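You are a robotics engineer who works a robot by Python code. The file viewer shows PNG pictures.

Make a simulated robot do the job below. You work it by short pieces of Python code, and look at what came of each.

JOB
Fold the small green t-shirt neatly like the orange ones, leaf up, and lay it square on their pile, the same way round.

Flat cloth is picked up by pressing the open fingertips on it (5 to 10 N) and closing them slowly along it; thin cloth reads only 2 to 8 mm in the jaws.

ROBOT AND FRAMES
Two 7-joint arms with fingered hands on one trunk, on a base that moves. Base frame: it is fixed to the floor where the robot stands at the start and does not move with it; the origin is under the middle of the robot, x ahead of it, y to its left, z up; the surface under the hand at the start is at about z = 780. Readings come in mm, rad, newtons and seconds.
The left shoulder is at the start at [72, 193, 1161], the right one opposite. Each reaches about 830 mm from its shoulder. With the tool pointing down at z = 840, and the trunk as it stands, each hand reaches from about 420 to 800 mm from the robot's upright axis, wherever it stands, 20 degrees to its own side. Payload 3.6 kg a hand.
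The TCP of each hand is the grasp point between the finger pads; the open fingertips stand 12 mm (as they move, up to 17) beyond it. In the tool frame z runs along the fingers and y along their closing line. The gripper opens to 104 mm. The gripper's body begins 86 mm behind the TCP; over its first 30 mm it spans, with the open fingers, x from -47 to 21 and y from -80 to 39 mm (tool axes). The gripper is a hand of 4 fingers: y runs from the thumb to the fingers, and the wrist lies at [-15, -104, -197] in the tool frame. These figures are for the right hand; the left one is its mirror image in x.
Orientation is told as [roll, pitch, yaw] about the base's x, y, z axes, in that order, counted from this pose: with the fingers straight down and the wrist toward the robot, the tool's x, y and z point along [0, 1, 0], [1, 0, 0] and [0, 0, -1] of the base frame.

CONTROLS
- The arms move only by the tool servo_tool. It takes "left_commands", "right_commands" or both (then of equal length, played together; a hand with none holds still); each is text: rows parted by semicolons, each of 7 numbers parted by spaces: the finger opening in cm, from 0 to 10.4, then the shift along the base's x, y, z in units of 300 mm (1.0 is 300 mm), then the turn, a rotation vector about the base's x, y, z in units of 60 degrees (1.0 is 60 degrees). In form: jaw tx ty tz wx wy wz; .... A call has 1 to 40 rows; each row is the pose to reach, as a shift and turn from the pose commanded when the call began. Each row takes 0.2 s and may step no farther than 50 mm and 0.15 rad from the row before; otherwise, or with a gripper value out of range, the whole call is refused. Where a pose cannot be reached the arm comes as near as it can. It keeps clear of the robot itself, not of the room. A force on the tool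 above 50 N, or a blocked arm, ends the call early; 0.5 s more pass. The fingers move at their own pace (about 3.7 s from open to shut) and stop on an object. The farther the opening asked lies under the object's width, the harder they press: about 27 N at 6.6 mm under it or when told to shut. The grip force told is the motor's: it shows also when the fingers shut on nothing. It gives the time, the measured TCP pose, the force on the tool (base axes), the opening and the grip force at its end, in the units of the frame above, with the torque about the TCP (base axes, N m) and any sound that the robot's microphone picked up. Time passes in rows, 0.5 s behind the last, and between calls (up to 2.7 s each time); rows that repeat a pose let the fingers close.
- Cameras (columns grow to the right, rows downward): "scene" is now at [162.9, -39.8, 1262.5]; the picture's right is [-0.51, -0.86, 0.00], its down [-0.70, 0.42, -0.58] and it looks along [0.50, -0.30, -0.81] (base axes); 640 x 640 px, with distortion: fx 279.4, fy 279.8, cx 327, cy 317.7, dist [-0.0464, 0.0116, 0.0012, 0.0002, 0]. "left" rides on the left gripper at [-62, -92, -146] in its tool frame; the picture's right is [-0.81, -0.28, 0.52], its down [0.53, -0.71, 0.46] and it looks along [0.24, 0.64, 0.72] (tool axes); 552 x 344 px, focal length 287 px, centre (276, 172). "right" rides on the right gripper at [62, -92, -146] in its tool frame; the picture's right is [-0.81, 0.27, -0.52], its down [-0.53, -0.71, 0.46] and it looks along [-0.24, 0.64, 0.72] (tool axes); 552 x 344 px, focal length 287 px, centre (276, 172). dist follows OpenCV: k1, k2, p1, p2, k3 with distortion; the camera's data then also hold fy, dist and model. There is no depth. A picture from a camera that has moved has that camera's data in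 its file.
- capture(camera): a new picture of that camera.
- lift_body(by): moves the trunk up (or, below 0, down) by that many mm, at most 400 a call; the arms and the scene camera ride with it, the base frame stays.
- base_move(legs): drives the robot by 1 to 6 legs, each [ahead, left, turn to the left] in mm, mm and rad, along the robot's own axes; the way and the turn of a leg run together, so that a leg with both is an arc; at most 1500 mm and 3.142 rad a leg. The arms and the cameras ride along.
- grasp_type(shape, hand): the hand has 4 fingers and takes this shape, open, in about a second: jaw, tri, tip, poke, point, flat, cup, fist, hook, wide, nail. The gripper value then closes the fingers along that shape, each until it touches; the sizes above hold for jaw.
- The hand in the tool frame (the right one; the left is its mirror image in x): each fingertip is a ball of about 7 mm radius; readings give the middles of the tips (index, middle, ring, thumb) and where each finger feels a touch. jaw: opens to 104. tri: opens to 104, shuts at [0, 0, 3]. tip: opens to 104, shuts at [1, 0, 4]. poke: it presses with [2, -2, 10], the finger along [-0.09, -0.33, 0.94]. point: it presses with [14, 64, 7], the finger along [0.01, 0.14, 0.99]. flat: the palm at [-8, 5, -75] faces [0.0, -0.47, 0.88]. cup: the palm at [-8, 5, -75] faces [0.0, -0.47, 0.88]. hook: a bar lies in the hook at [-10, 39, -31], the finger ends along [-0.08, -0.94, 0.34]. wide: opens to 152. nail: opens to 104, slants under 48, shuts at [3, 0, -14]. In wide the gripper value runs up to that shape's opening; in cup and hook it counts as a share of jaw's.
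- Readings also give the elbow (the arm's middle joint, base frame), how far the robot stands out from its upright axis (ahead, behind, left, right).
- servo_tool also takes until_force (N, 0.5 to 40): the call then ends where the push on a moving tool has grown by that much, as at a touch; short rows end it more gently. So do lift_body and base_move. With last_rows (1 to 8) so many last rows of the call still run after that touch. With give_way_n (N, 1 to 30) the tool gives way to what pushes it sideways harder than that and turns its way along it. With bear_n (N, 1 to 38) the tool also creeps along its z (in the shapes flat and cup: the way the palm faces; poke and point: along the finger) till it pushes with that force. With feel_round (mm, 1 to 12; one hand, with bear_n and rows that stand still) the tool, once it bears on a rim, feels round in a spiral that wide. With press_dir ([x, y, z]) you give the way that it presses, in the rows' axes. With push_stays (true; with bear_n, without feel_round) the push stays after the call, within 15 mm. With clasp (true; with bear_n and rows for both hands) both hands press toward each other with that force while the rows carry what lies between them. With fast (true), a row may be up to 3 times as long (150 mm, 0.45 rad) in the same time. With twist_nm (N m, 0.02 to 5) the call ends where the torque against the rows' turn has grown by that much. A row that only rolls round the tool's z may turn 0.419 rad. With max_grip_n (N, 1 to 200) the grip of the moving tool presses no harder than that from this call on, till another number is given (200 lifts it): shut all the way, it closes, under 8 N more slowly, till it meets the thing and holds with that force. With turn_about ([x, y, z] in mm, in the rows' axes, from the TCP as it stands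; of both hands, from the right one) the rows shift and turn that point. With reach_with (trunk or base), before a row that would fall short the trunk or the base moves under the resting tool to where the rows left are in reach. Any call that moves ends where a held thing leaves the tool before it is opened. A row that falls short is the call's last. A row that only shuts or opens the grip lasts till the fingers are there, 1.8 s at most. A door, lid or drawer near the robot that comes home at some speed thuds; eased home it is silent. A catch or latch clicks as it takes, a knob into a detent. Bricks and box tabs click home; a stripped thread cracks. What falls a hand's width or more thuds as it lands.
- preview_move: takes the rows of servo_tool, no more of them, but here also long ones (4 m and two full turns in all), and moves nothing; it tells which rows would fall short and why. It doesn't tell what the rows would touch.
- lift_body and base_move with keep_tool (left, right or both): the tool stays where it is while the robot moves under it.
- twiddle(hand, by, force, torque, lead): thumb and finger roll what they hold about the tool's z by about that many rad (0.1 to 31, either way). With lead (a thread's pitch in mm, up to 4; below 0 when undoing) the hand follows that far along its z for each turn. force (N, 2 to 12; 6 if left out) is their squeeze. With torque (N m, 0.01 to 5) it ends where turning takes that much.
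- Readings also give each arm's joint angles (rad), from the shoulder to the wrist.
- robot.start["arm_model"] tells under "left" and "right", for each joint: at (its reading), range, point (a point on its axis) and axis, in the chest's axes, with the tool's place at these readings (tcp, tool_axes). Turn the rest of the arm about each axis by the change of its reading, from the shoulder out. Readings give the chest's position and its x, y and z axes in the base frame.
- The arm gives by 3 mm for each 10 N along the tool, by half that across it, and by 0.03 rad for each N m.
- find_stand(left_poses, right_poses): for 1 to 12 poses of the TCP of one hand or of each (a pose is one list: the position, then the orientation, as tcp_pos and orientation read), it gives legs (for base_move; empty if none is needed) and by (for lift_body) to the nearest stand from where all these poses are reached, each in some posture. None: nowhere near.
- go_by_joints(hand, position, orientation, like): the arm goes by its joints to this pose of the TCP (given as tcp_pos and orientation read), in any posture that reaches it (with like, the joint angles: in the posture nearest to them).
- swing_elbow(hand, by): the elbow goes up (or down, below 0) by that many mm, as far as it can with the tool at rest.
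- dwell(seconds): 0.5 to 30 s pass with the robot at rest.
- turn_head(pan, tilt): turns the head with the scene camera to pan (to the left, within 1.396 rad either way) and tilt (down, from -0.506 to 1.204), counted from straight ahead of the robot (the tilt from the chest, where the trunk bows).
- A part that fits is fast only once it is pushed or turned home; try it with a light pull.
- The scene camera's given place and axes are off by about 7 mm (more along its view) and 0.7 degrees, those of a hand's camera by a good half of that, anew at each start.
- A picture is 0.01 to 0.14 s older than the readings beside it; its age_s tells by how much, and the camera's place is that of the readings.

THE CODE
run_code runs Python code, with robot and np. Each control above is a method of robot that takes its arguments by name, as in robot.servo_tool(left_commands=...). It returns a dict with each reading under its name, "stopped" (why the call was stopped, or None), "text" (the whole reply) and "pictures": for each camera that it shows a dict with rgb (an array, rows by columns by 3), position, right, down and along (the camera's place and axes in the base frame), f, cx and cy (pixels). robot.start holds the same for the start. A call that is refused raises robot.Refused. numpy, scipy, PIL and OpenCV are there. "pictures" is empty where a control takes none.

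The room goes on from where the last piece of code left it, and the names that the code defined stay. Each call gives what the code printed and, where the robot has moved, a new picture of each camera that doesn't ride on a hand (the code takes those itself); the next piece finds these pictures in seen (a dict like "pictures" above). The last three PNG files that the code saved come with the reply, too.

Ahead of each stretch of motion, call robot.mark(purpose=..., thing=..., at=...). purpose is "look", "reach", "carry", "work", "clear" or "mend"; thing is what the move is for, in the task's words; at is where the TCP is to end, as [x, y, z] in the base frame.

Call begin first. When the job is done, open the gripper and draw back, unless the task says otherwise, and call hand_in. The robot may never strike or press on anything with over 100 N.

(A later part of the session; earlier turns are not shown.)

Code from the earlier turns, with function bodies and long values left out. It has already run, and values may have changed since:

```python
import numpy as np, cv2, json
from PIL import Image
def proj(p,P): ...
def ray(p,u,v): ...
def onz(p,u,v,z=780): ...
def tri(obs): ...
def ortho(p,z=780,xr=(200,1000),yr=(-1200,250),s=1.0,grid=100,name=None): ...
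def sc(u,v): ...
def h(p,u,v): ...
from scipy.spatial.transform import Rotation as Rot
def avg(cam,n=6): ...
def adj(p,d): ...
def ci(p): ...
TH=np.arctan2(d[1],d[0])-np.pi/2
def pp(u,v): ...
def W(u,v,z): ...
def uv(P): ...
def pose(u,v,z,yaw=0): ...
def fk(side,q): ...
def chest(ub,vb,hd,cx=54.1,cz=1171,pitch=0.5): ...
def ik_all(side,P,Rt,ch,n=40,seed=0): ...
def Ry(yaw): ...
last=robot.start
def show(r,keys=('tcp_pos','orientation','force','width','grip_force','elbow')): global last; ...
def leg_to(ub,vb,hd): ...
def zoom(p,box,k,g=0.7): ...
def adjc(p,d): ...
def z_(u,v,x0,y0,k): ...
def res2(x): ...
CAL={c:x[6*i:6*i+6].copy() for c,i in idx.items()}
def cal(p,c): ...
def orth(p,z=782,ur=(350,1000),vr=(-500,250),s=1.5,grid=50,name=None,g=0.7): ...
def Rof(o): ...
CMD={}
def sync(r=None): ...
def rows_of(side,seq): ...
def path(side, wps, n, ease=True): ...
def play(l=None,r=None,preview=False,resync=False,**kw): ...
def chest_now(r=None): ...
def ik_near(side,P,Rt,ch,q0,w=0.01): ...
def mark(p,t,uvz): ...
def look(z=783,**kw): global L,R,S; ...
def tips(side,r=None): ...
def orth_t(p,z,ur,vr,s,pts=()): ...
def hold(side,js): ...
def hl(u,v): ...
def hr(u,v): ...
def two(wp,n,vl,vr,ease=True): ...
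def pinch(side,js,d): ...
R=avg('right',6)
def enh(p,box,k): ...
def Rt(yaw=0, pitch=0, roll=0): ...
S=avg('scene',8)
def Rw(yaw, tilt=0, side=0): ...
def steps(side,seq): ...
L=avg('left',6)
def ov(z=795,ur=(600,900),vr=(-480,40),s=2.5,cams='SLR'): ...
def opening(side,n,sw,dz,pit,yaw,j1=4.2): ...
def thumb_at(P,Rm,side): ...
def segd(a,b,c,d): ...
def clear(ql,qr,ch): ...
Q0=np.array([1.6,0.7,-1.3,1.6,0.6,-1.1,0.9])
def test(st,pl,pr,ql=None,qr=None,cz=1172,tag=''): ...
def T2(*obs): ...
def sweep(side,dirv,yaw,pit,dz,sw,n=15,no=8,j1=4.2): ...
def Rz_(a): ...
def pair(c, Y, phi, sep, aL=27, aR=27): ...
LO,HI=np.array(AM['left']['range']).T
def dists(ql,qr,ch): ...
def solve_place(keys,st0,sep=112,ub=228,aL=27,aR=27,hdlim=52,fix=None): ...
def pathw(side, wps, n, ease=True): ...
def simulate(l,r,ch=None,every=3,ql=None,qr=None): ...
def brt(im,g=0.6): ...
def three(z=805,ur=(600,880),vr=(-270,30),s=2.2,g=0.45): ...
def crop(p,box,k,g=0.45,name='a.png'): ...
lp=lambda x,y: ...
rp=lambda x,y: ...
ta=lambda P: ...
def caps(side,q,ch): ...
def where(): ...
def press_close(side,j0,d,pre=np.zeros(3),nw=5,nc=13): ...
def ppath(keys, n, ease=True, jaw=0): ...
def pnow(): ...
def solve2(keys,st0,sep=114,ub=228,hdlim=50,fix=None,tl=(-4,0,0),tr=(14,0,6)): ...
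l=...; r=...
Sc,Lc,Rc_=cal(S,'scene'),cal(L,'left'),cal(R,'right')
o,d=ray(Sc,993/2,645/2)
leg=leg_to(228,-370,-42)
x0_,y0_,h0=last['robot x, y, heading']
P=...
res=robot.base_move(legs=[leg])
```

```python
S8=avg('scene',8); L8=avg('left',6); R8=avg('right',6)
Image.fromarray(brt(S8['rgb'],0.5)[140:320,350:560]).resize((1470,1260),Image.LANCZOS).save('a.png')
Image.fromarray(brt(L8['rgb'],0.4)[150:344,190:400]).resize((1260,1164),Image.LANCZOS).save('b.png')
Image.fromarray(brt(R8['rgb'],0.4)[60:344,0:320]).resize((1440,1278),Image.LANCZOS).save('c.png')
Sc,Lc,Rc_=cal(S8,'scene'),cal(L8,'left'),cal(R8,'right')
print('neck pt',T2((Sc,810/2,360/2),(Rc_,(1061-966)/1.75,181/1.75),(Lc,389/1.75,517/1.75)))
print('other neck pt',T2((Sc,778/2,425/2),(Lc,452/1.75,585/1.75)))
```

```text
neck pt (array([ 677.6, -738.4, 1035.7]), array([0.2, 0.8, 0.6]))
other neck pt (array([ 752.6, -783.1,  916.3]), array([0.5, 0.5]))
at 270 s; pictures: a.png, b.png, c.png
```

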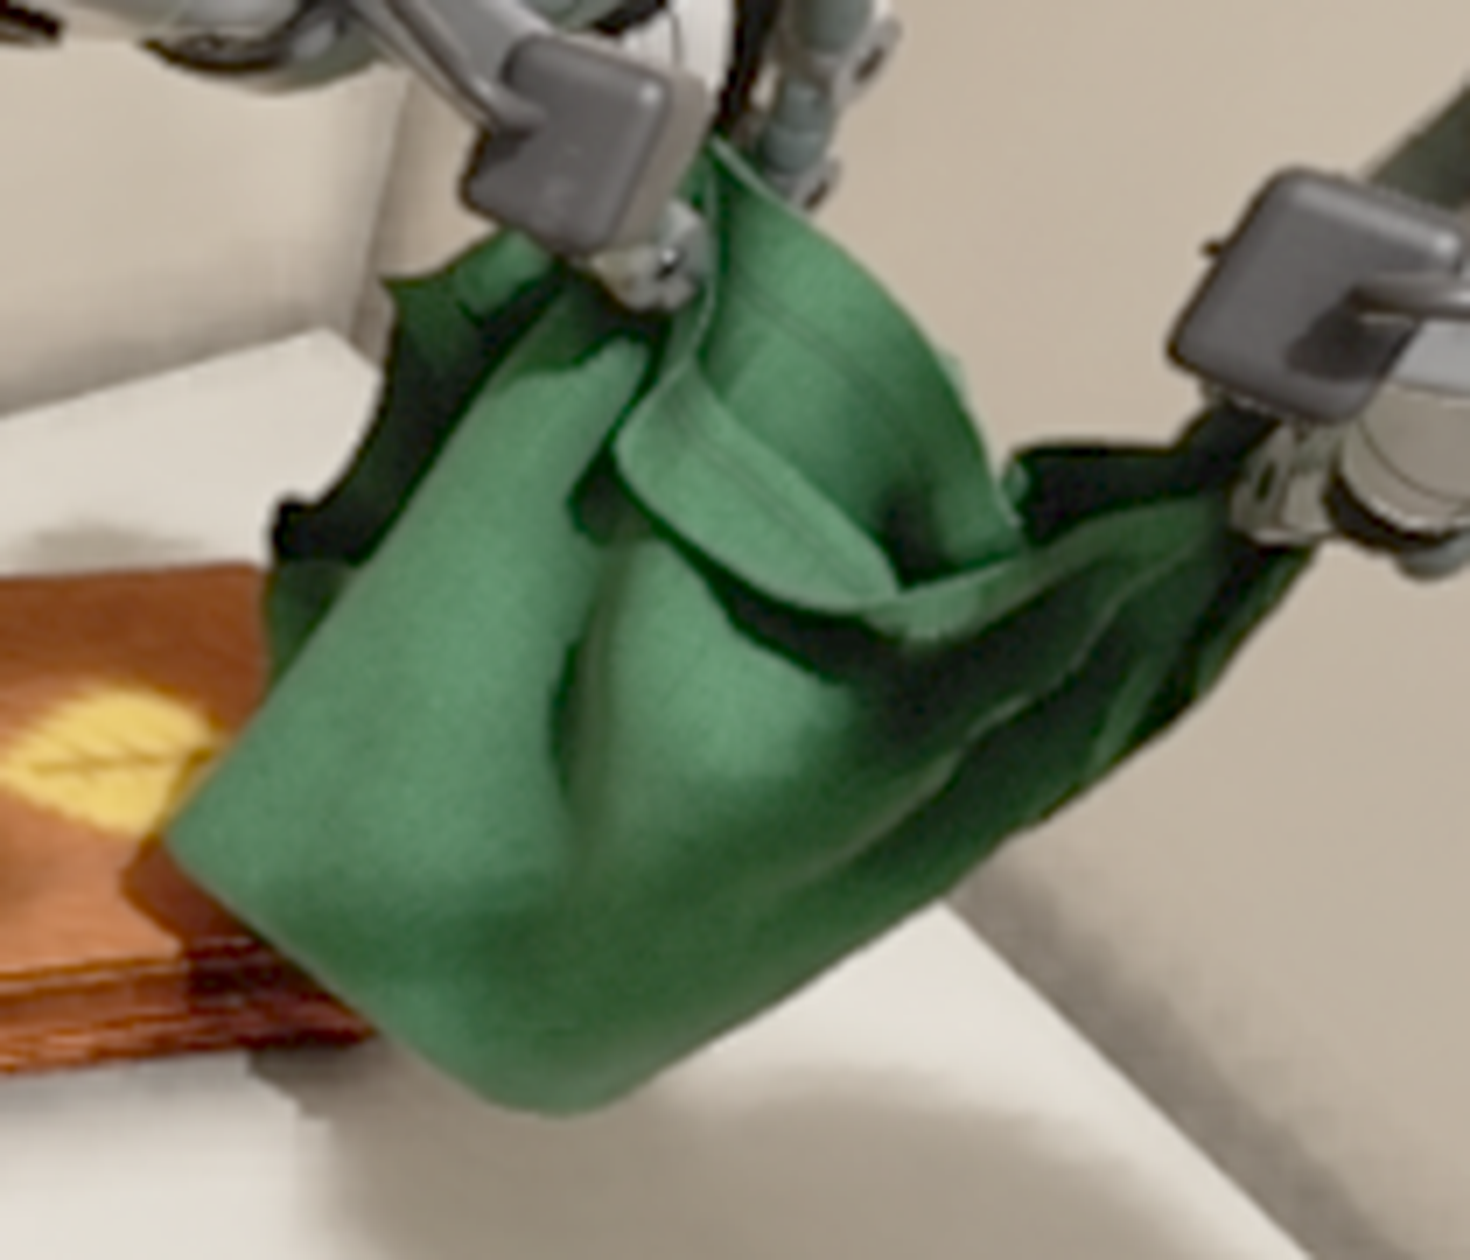

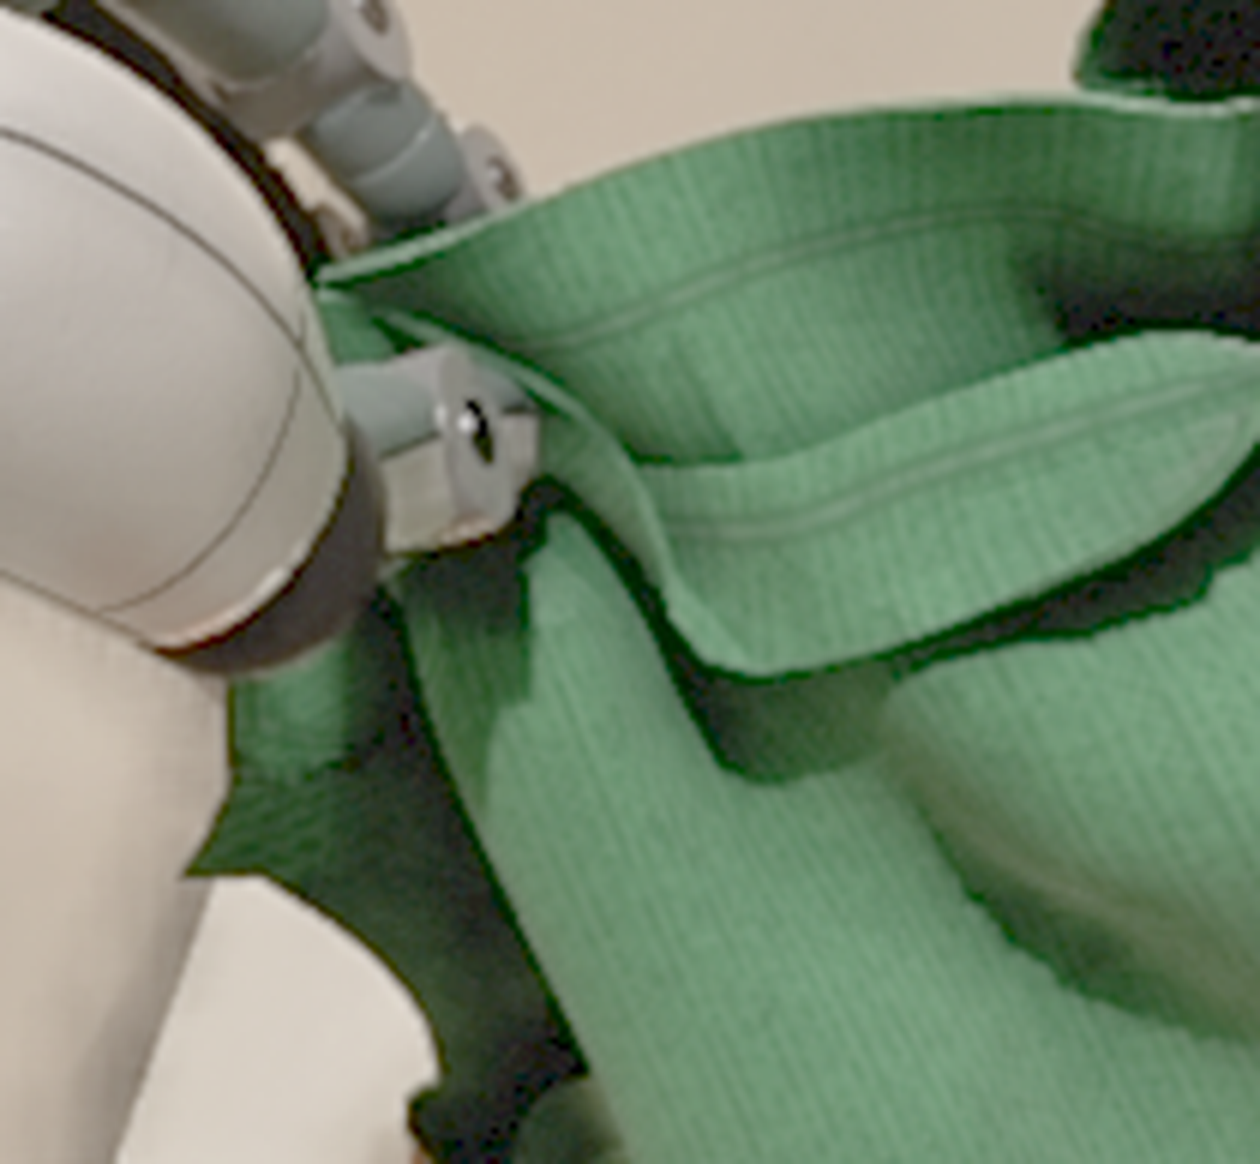

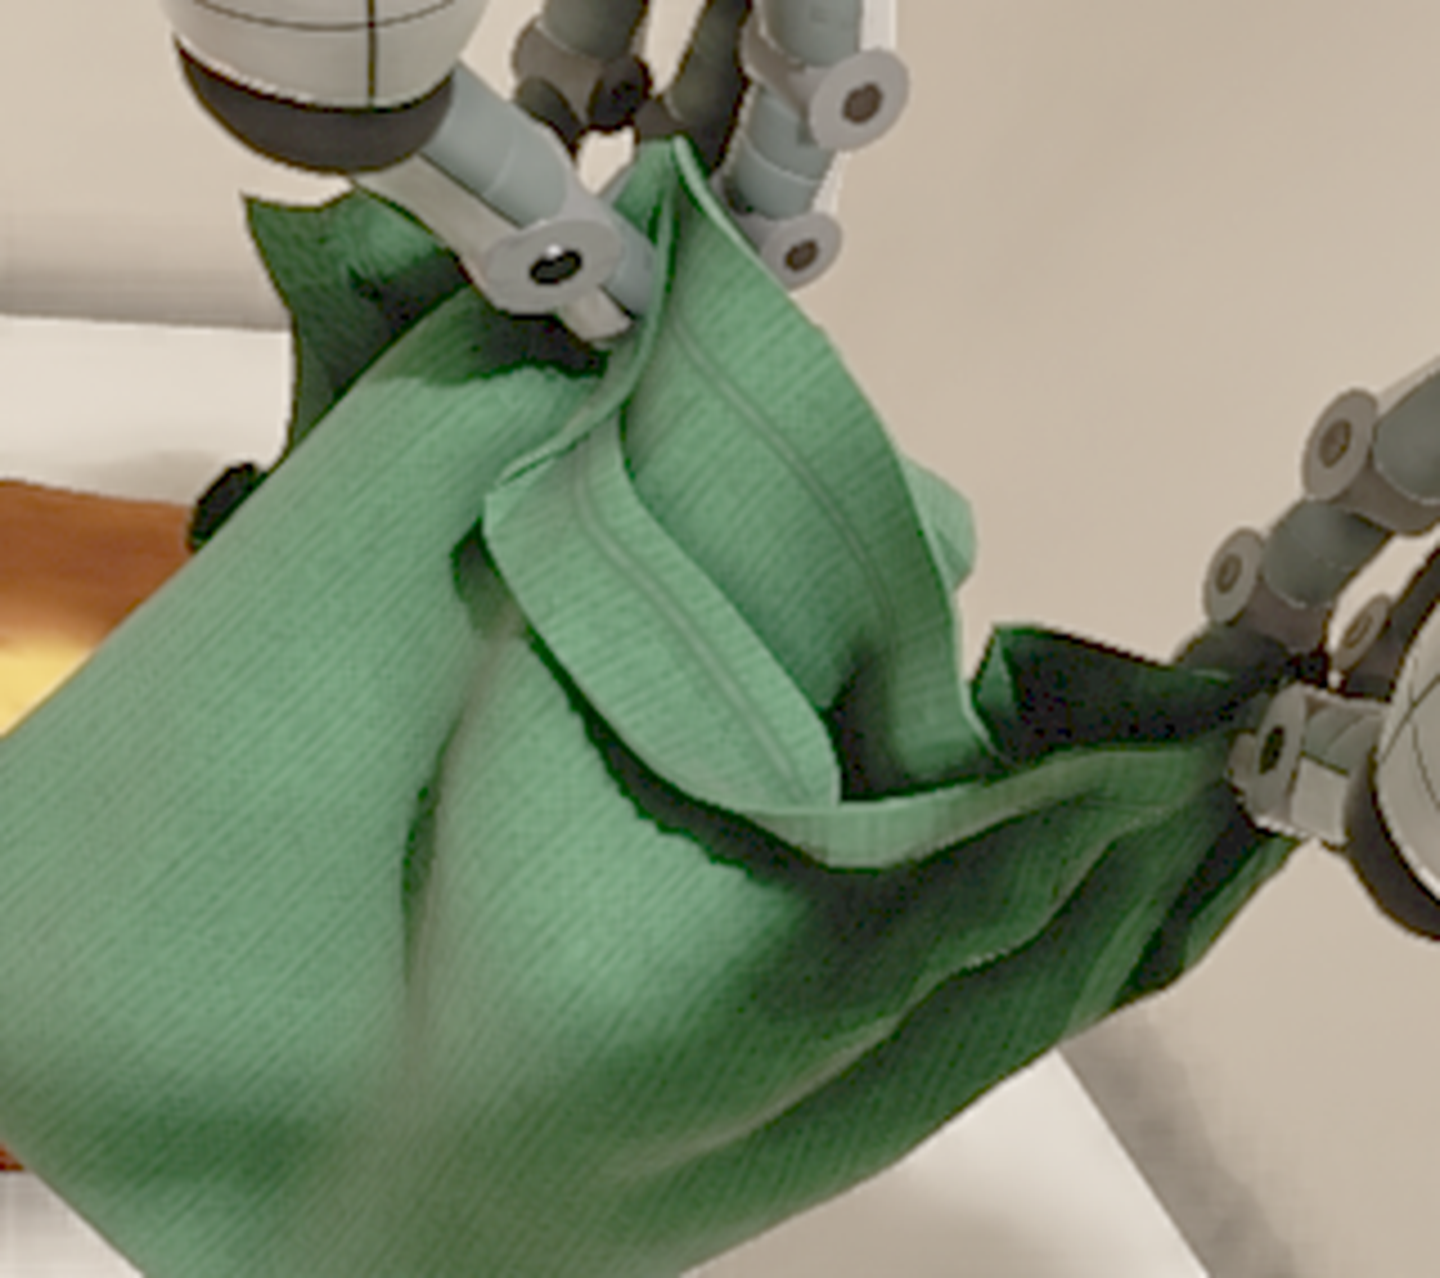

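```python
mark('mend','green t-shirt (back to the free table after the shoulder slipped)',(690,-270,1000))
k0=pnow(); print(k0)
l,r=ppath([k0,(0.5,(580,-775,1105),-55,116,(-9,30,0),(11,28,3)),(1,(600,-745,1125),-44,120,(-8,35,0),(8,35,0))],7)
print(steps('left',l),steps('right',r)); simulate(l,r,every=6); play(l,r,preview=True)
res=play(l,r,resync=True)
S=avg('scene',3); Image.fromarray(brt(S['rgb'],0.6)).resize((1280,1280),Image.BICUBIC).save('s.png')
```

```text
(0, (np.float64(578.0739458606137), np.float64(-789.3814560256279), np.float64(1055.35)), np.float64(-64.28393380299289), 114.22258970974164, (np.float64(-9.7), np.float64(26.2), np.float64(-1.3)), (np.float64(13.3), np.float64(24.2), np.float64(5.1)))
(np.float64(17.863345316939746), 0.07588327733149192) (np.float64(16.28116313478788), 0.05685325562677305)
0 0.0 [ 2.4  0.6 -1.8  2.1  0.7 -0.8  1.4] 0.0 [ 2.1  0.9 -1.4  2.4  0.6 -1.6  1.5] arm-arm 34 cam/cam vl -225 vr -926 umax 767 zmin 1113
6 0.0 [ 2.5  0.7 -1.8  2.3  0.6 -1.4  1.7] 0.0 [ 2.1  0.9 -1.4  2.4  0.5 -1.5  1.4] arm-arm 7 cam/cam vl -225 vr -925 umax 761 zmin 1114
every row is in reach
left fingertips at the last pose, as now bent (base frame): [[452.0, -849.0, 1128.0], [469.0, -840.0, 1128.0], [481.0, -828.0, 1128.0], [455.0, -835.0, 1126.0]]
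right fingertips at the last pose, as now bent (base frame): [[367.0, -900.0, 1127.0], [351.0, -915.0, 1127.0], [334.0, -920.0, 1128.0], [354.0, -901.0, 1127.0]]
t 271.5 stopped None
left uvz [ 641.3 -702.5 1124.9] ori [-0.005, -0.611, -1.15] F [-0.9, 0.1, -0.6] w 2.3 g 27.3 elb [ 706. -308. 1265.] q [2.494, 0.679, -1.766, 2.314, 0.585, -1.367, 1.681]
right uvz [ 558.2 -788.6 1124.5] ori [0.0, -0.607, -0.869] F [0.8, 0.2, -0.7] w 2.6 g 26.5 elb [ 171. -870. 1183.] q [2.135, 0.855, -1.379, 2.386, 0.539, -1.484, 1.401]
robot x, y, heading [137.2, -412.0, -0.981]; stands out [560.0, 260.0, 430.0, 480.0]; chest position [163.4, -456.8, 1172.1];
at 273 s; pictures: scene, s.png
```

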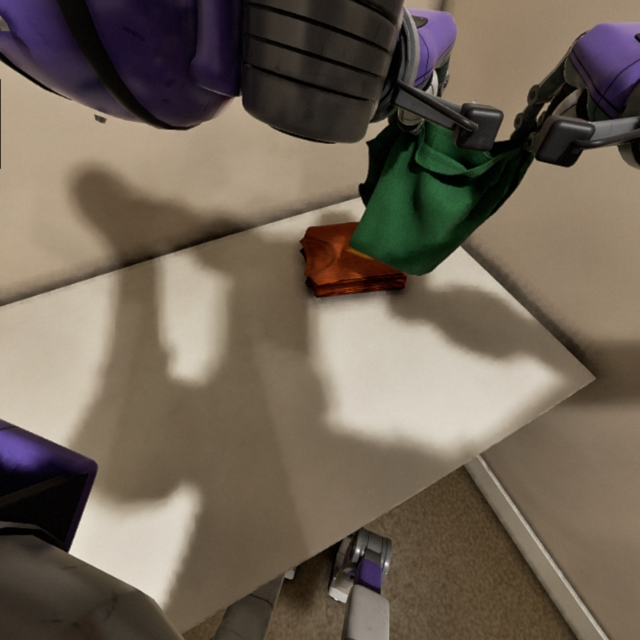

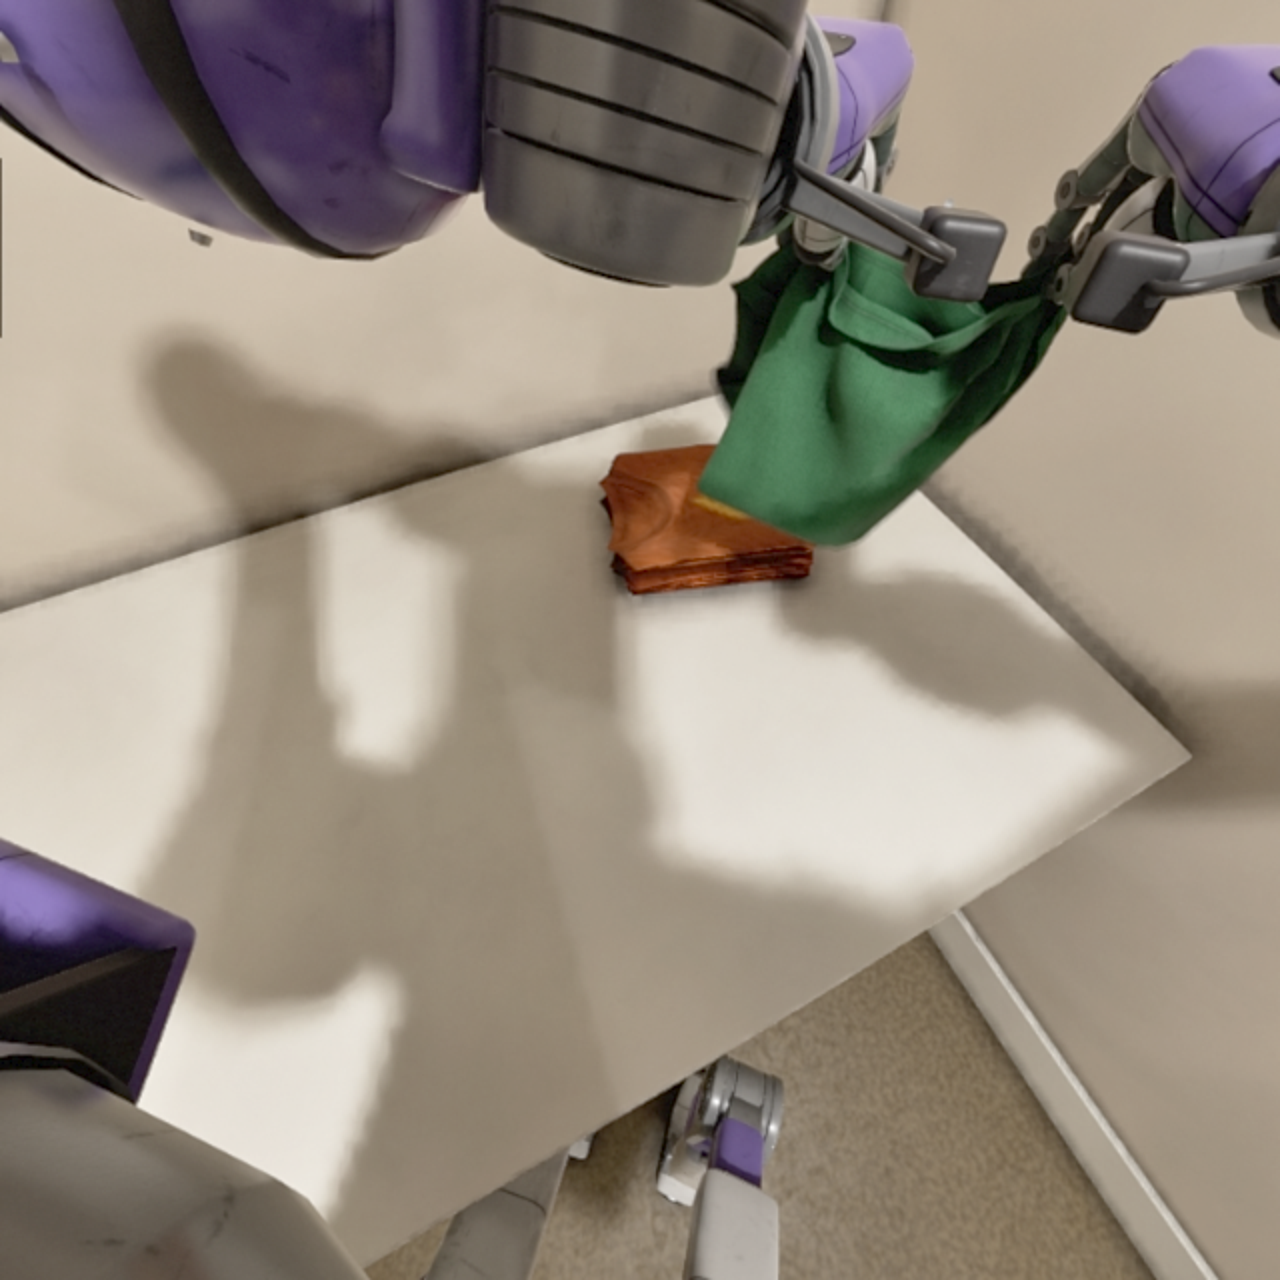

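```python
import inspect
print(where())
S,L,R=look()
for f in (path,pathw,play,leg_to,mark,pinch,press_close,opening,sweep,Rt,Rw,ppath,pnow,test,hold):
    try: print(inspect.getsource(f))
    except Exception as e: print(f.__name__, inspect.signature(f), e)
```

```text
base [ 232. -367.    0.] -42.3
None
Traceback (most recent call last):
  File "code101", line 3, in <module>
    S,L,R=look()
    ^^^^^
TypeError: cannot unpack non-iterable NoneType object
at 274 s; pictures: h.png, s.png
```

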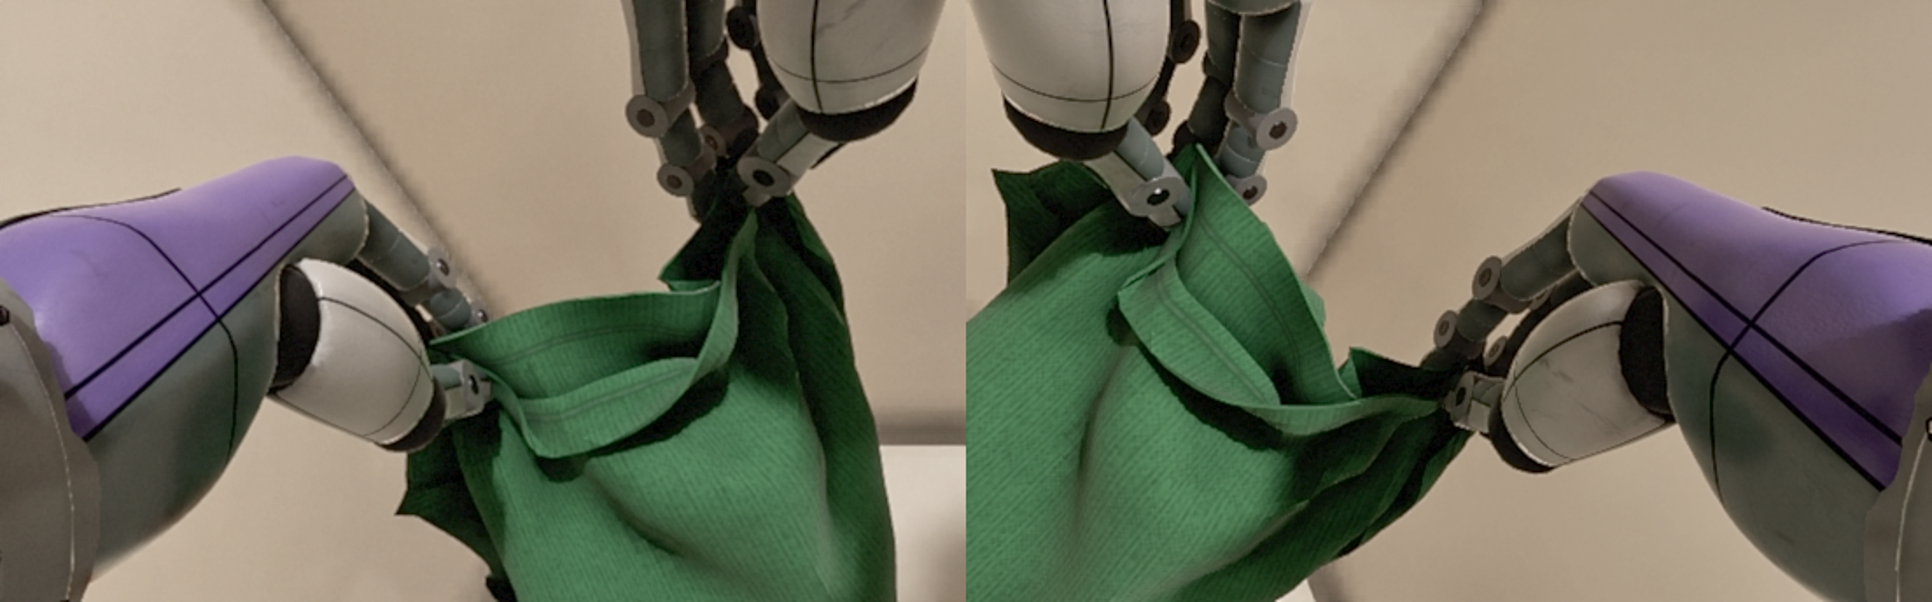

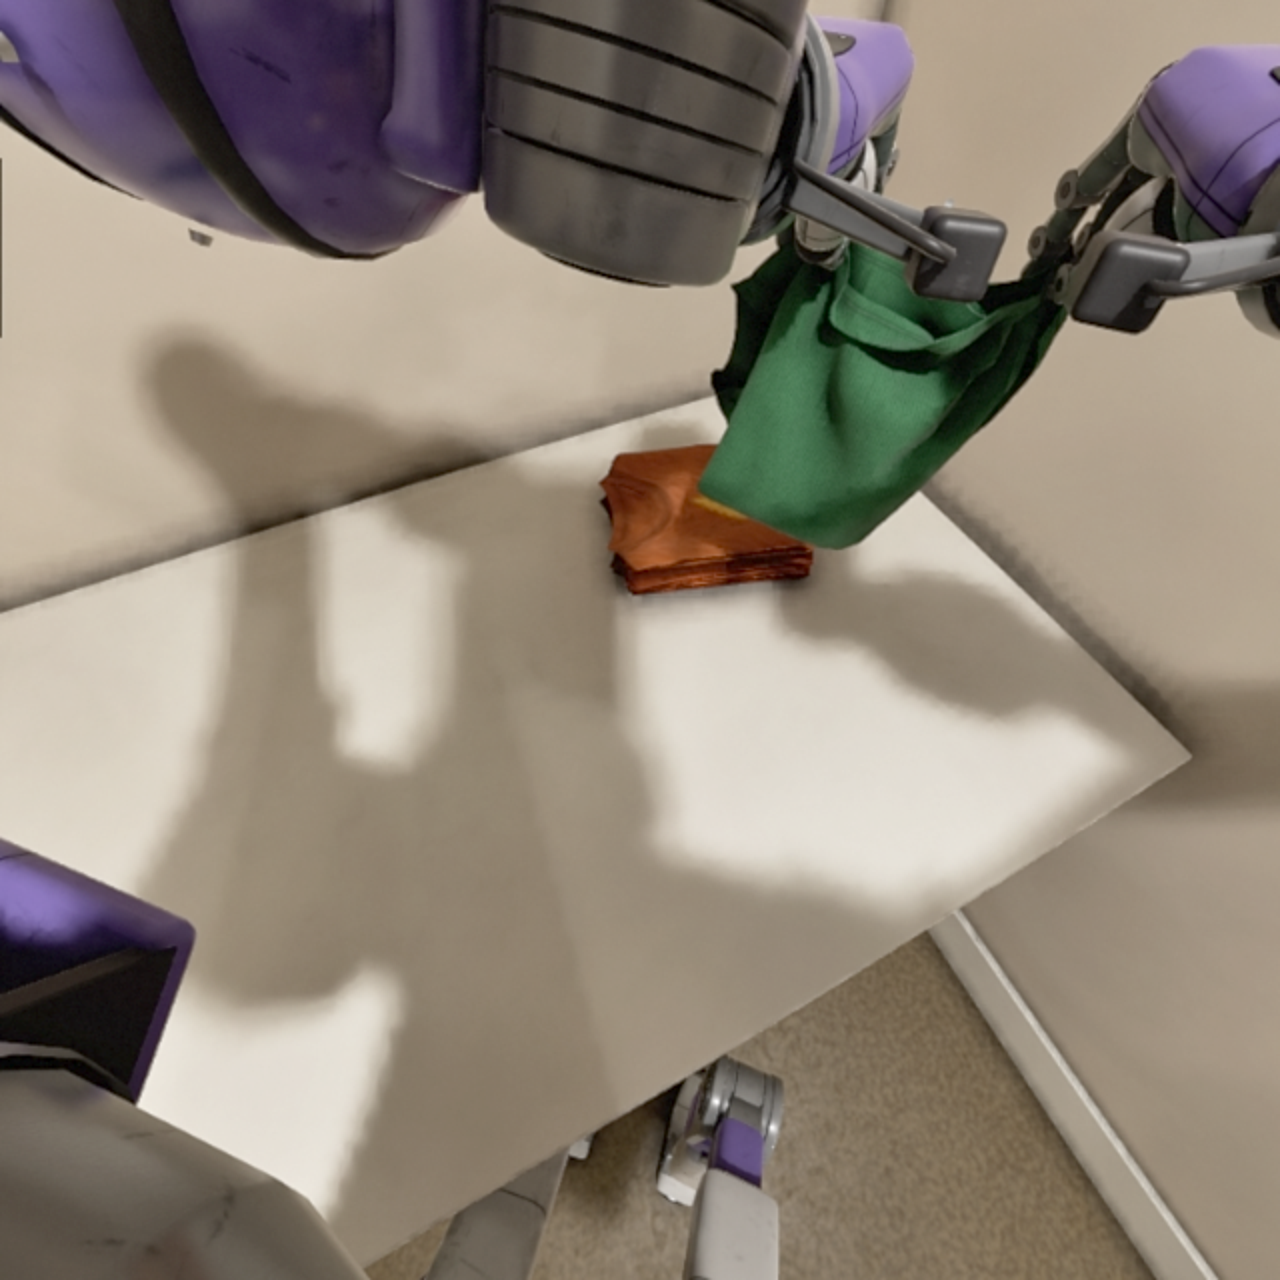

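```python
robot.mark(purpose='look',thing='floor behind the robot, before backing up',at=[float(a) for a in CMD['right'][0]])
r=robot.turn_head(pan=-1.39,tilt=0.65); show(r)
look()
print(uv(np.array(S['position'])),S['along'])
im=orth(cal(S,'scene'),0,(-1500,500),(-1500,700),0.5,grid=250); Image.fromarray(im).save('a.png')
```

```text
t 276.2 stopped None
left uvz [ 641.3 -702.7 1124.8] ori [-0.005, -0.609, -1.15] F [-0.9, 0.0, -0.5] w 0.9 g 26.8 elb [ 706. -309. 1265.] q [2.494, 0.677, -1.766, 2.313, 0.586, -1.367, 1.681]
right uvz [ 557.7 -788.3 1124.9] ori [0.0, -0.607, -0.869] F [0.8, 0.3, -0.6] w 2.6 g 26.8 elb [ 171. -870. 1183.] q [2.136, 0.857, -1.377, 2.388, 0.541, -1.484, 1.401]
robot x, y, heading [137.2, -412.1, -0.981]; stands out [560.0, 260.0, 430.0, 480.0]; chest position [163.4, -456.8, 1172.1]; 
[ 250.171 -512.006 1289.7  ] [-0.573 -0.554 -0.604]
at 276 s; pictures: scene, h.png, s.png, a.png
```

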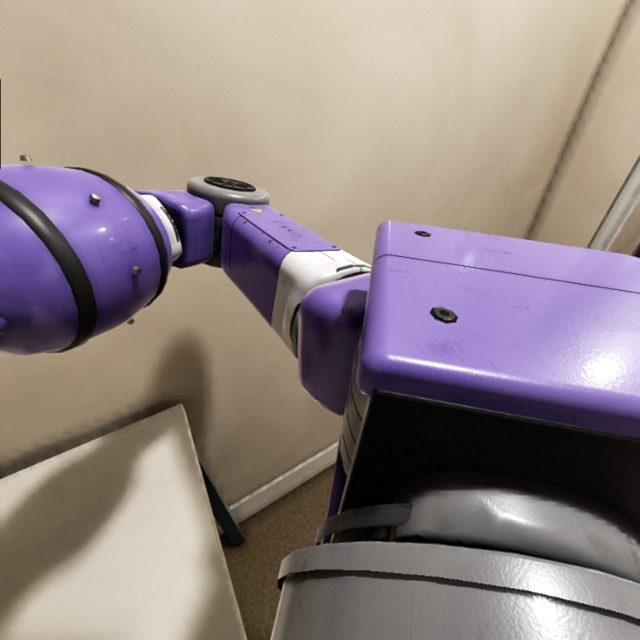

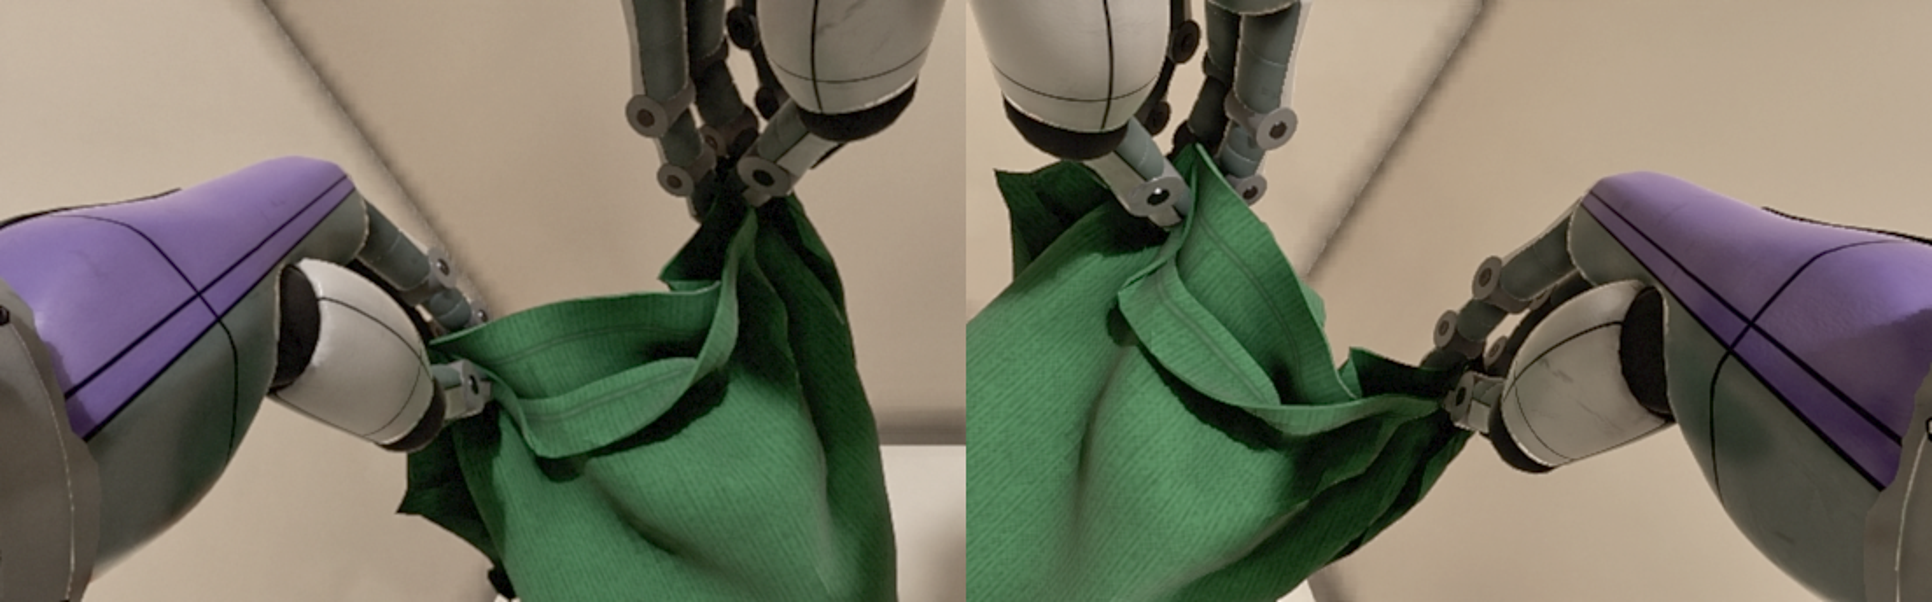

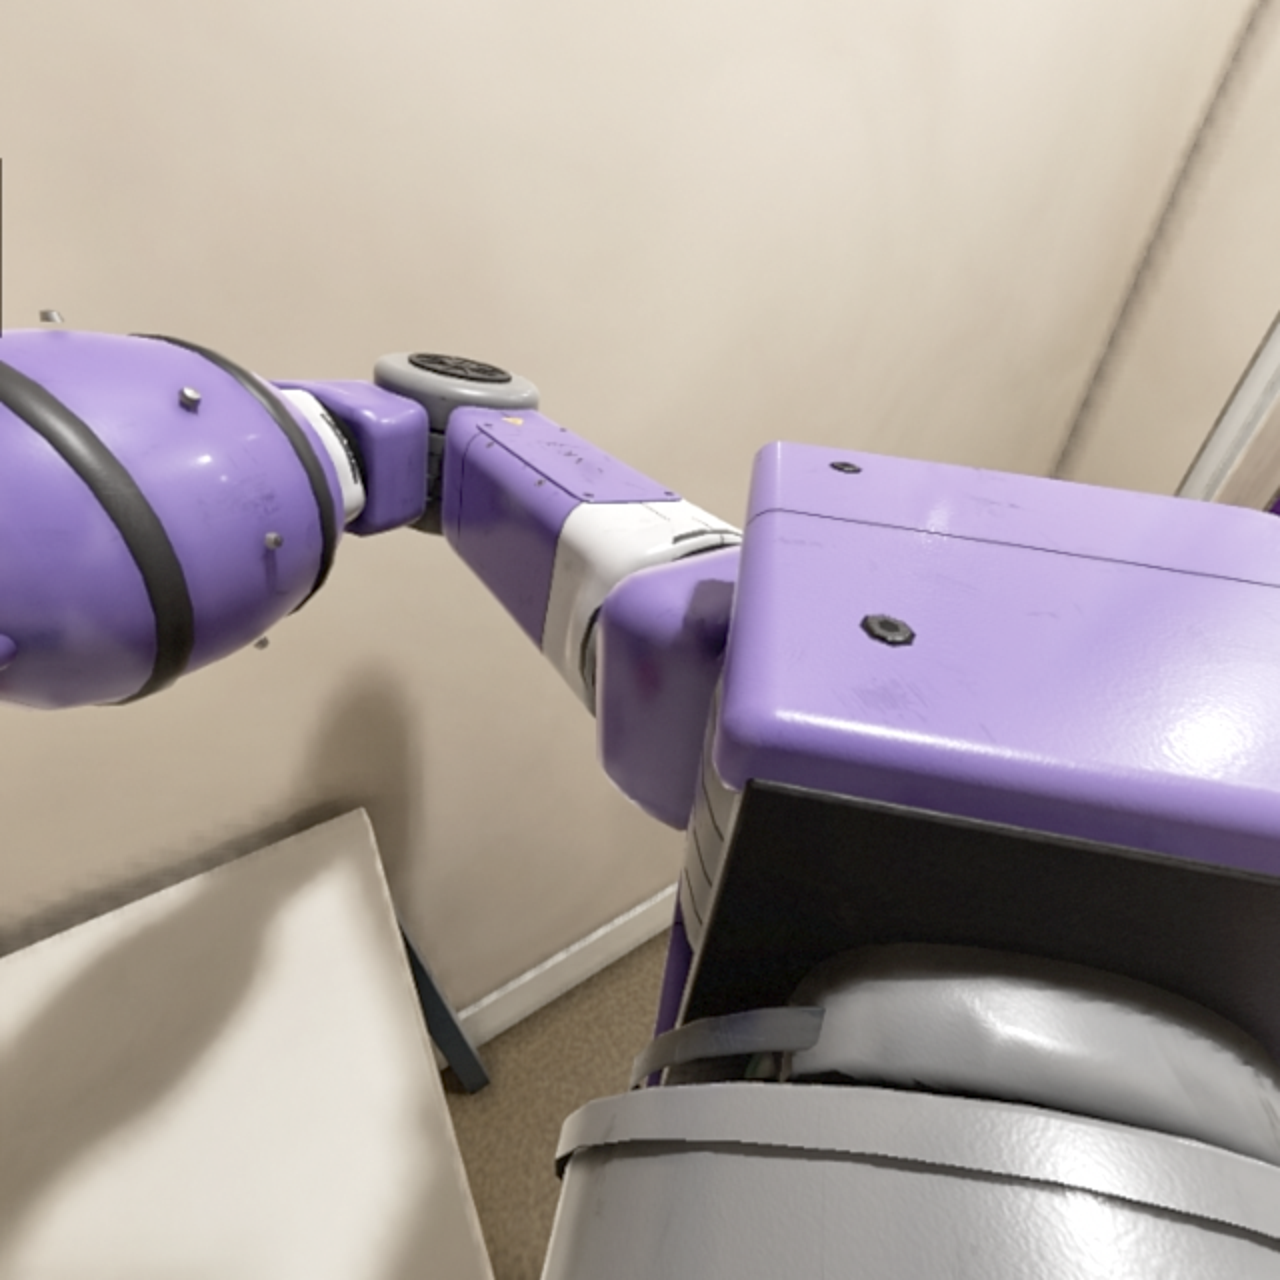

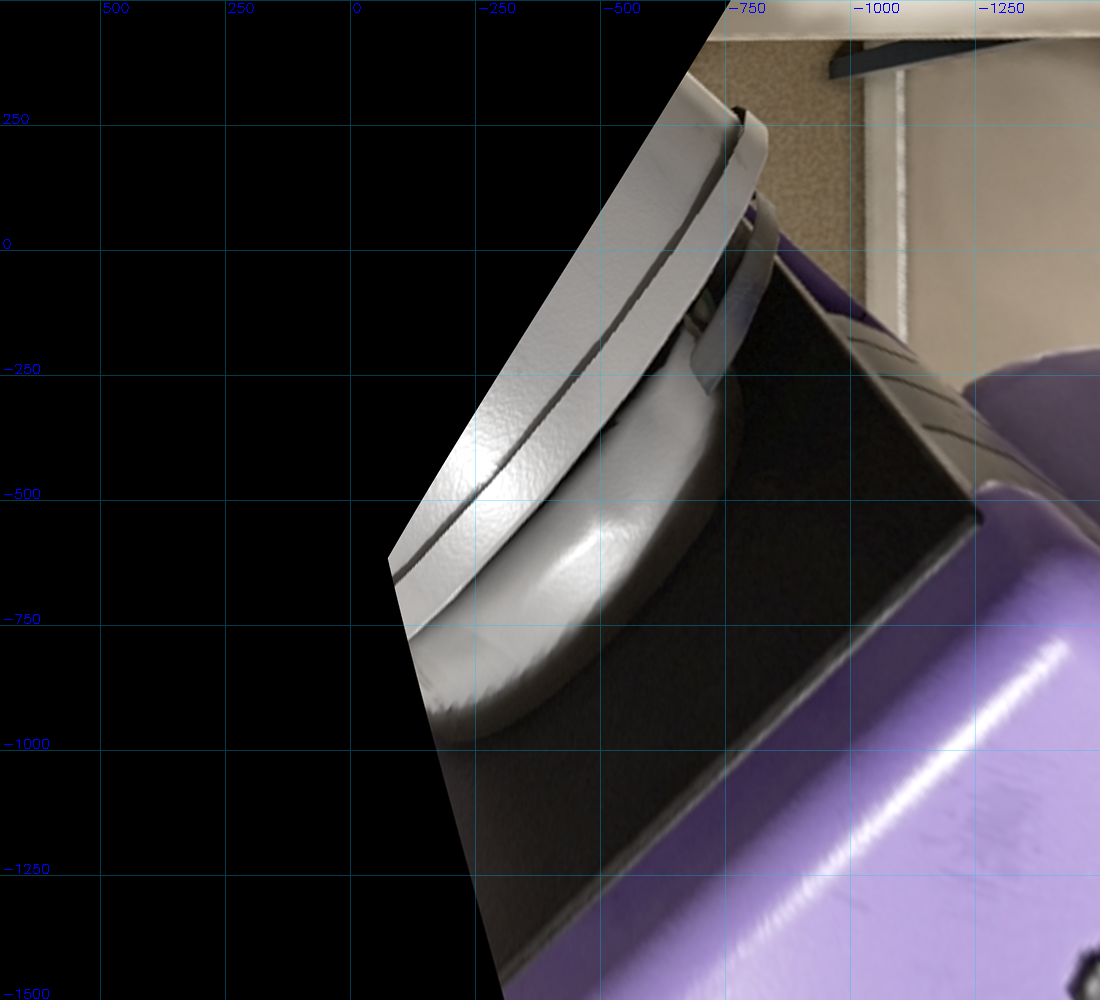

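```python
p=cal(S,'scene')
for px in [(530,235),(575,130),(630,8)]:
    o,d=ray(p,*px); o2=uv(o); d2=uv(o+d)-o2; print(o2+d2*(-1030-o2[1])/d2[1])
print(Q0,LO,HI); print(CAL)
```

```text
[-1089.079 -1030.      885.345]
[-1094.4   -1030.     1263.099]
[-1094.815 -1030.     1550.268]
[ 1.6  0.7 -1.3  1.6  0.6 -1.1  0.9] [-1.152 -0.401 -2.566  0.035 -2.862 -2.007 -3.002] [2.967 2.566 2.566 2.513 2.862 2.007 3.002]
{'scene': array([ 2.586, -6.36 ,  1.596,  0.011, -0.005, -0.001]), 'left': array([ 3.415,  1.023, -0.636, -0.002,  0.002, -0.   ]), 'right': array([-1.768, -3.248,  1.084,  0.005,  0.002, -0.002])}
at 276 s; pictures: none, as the robot has not moved
```

```python
mark('mend','green t-shirt, back to the free table to fold it anew',(548,-285,1125))
r=robot.turn_head(pan=0.0,tilt=0.85)
r=robot.base_move(legs=[leg_to(20,-250,0)]); show(r); sync(); where(); print(pnow())
look()
```

```text
t 280.8 stopped None
left uvz [ 546.  -228.4 1125. ] ori [-0.005, -0.609, -0.433] F [-0.7, -0.2, -0.8] w 0.9 g 27.2 elb [ 335.  111. 1265.] q [2.494, 0.677, -1.766, 2.313, 0.586, -1.367, 1.679]
right uvz [ 539.3 -347.9 1125.2] ori [0.0, -0.607, -0.154] F [0.4, 0.7, -0.3] w 2.6 g 27.6 elb [ 302. -664. 1183.] q [2.136, 0.857, -1.377, 2.388, 0.541, -1.485, 1.401]
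robot x, y, heading [-41.5, -244.1, -0.268]; stands out [560.0, 260.0, 430.0, 480.0]; chest position [7.0, -257.7, 1172.1]; 
base [  18. -247.    0.] -1.5
(0, (np.float64(542.6660960998402), np.float64(-288.11676130305074), np.float64(1125.1)), np.float64(-3.2081511126525015), 119.69294047687185, (np.float64(-7.7), np.float64(34.9), np.float64(-0.3)), (np.float64(8.3), np.float64(34.8), np.float64(0.0)))
at 283 s; pictures: scene, h.png, s.png
```

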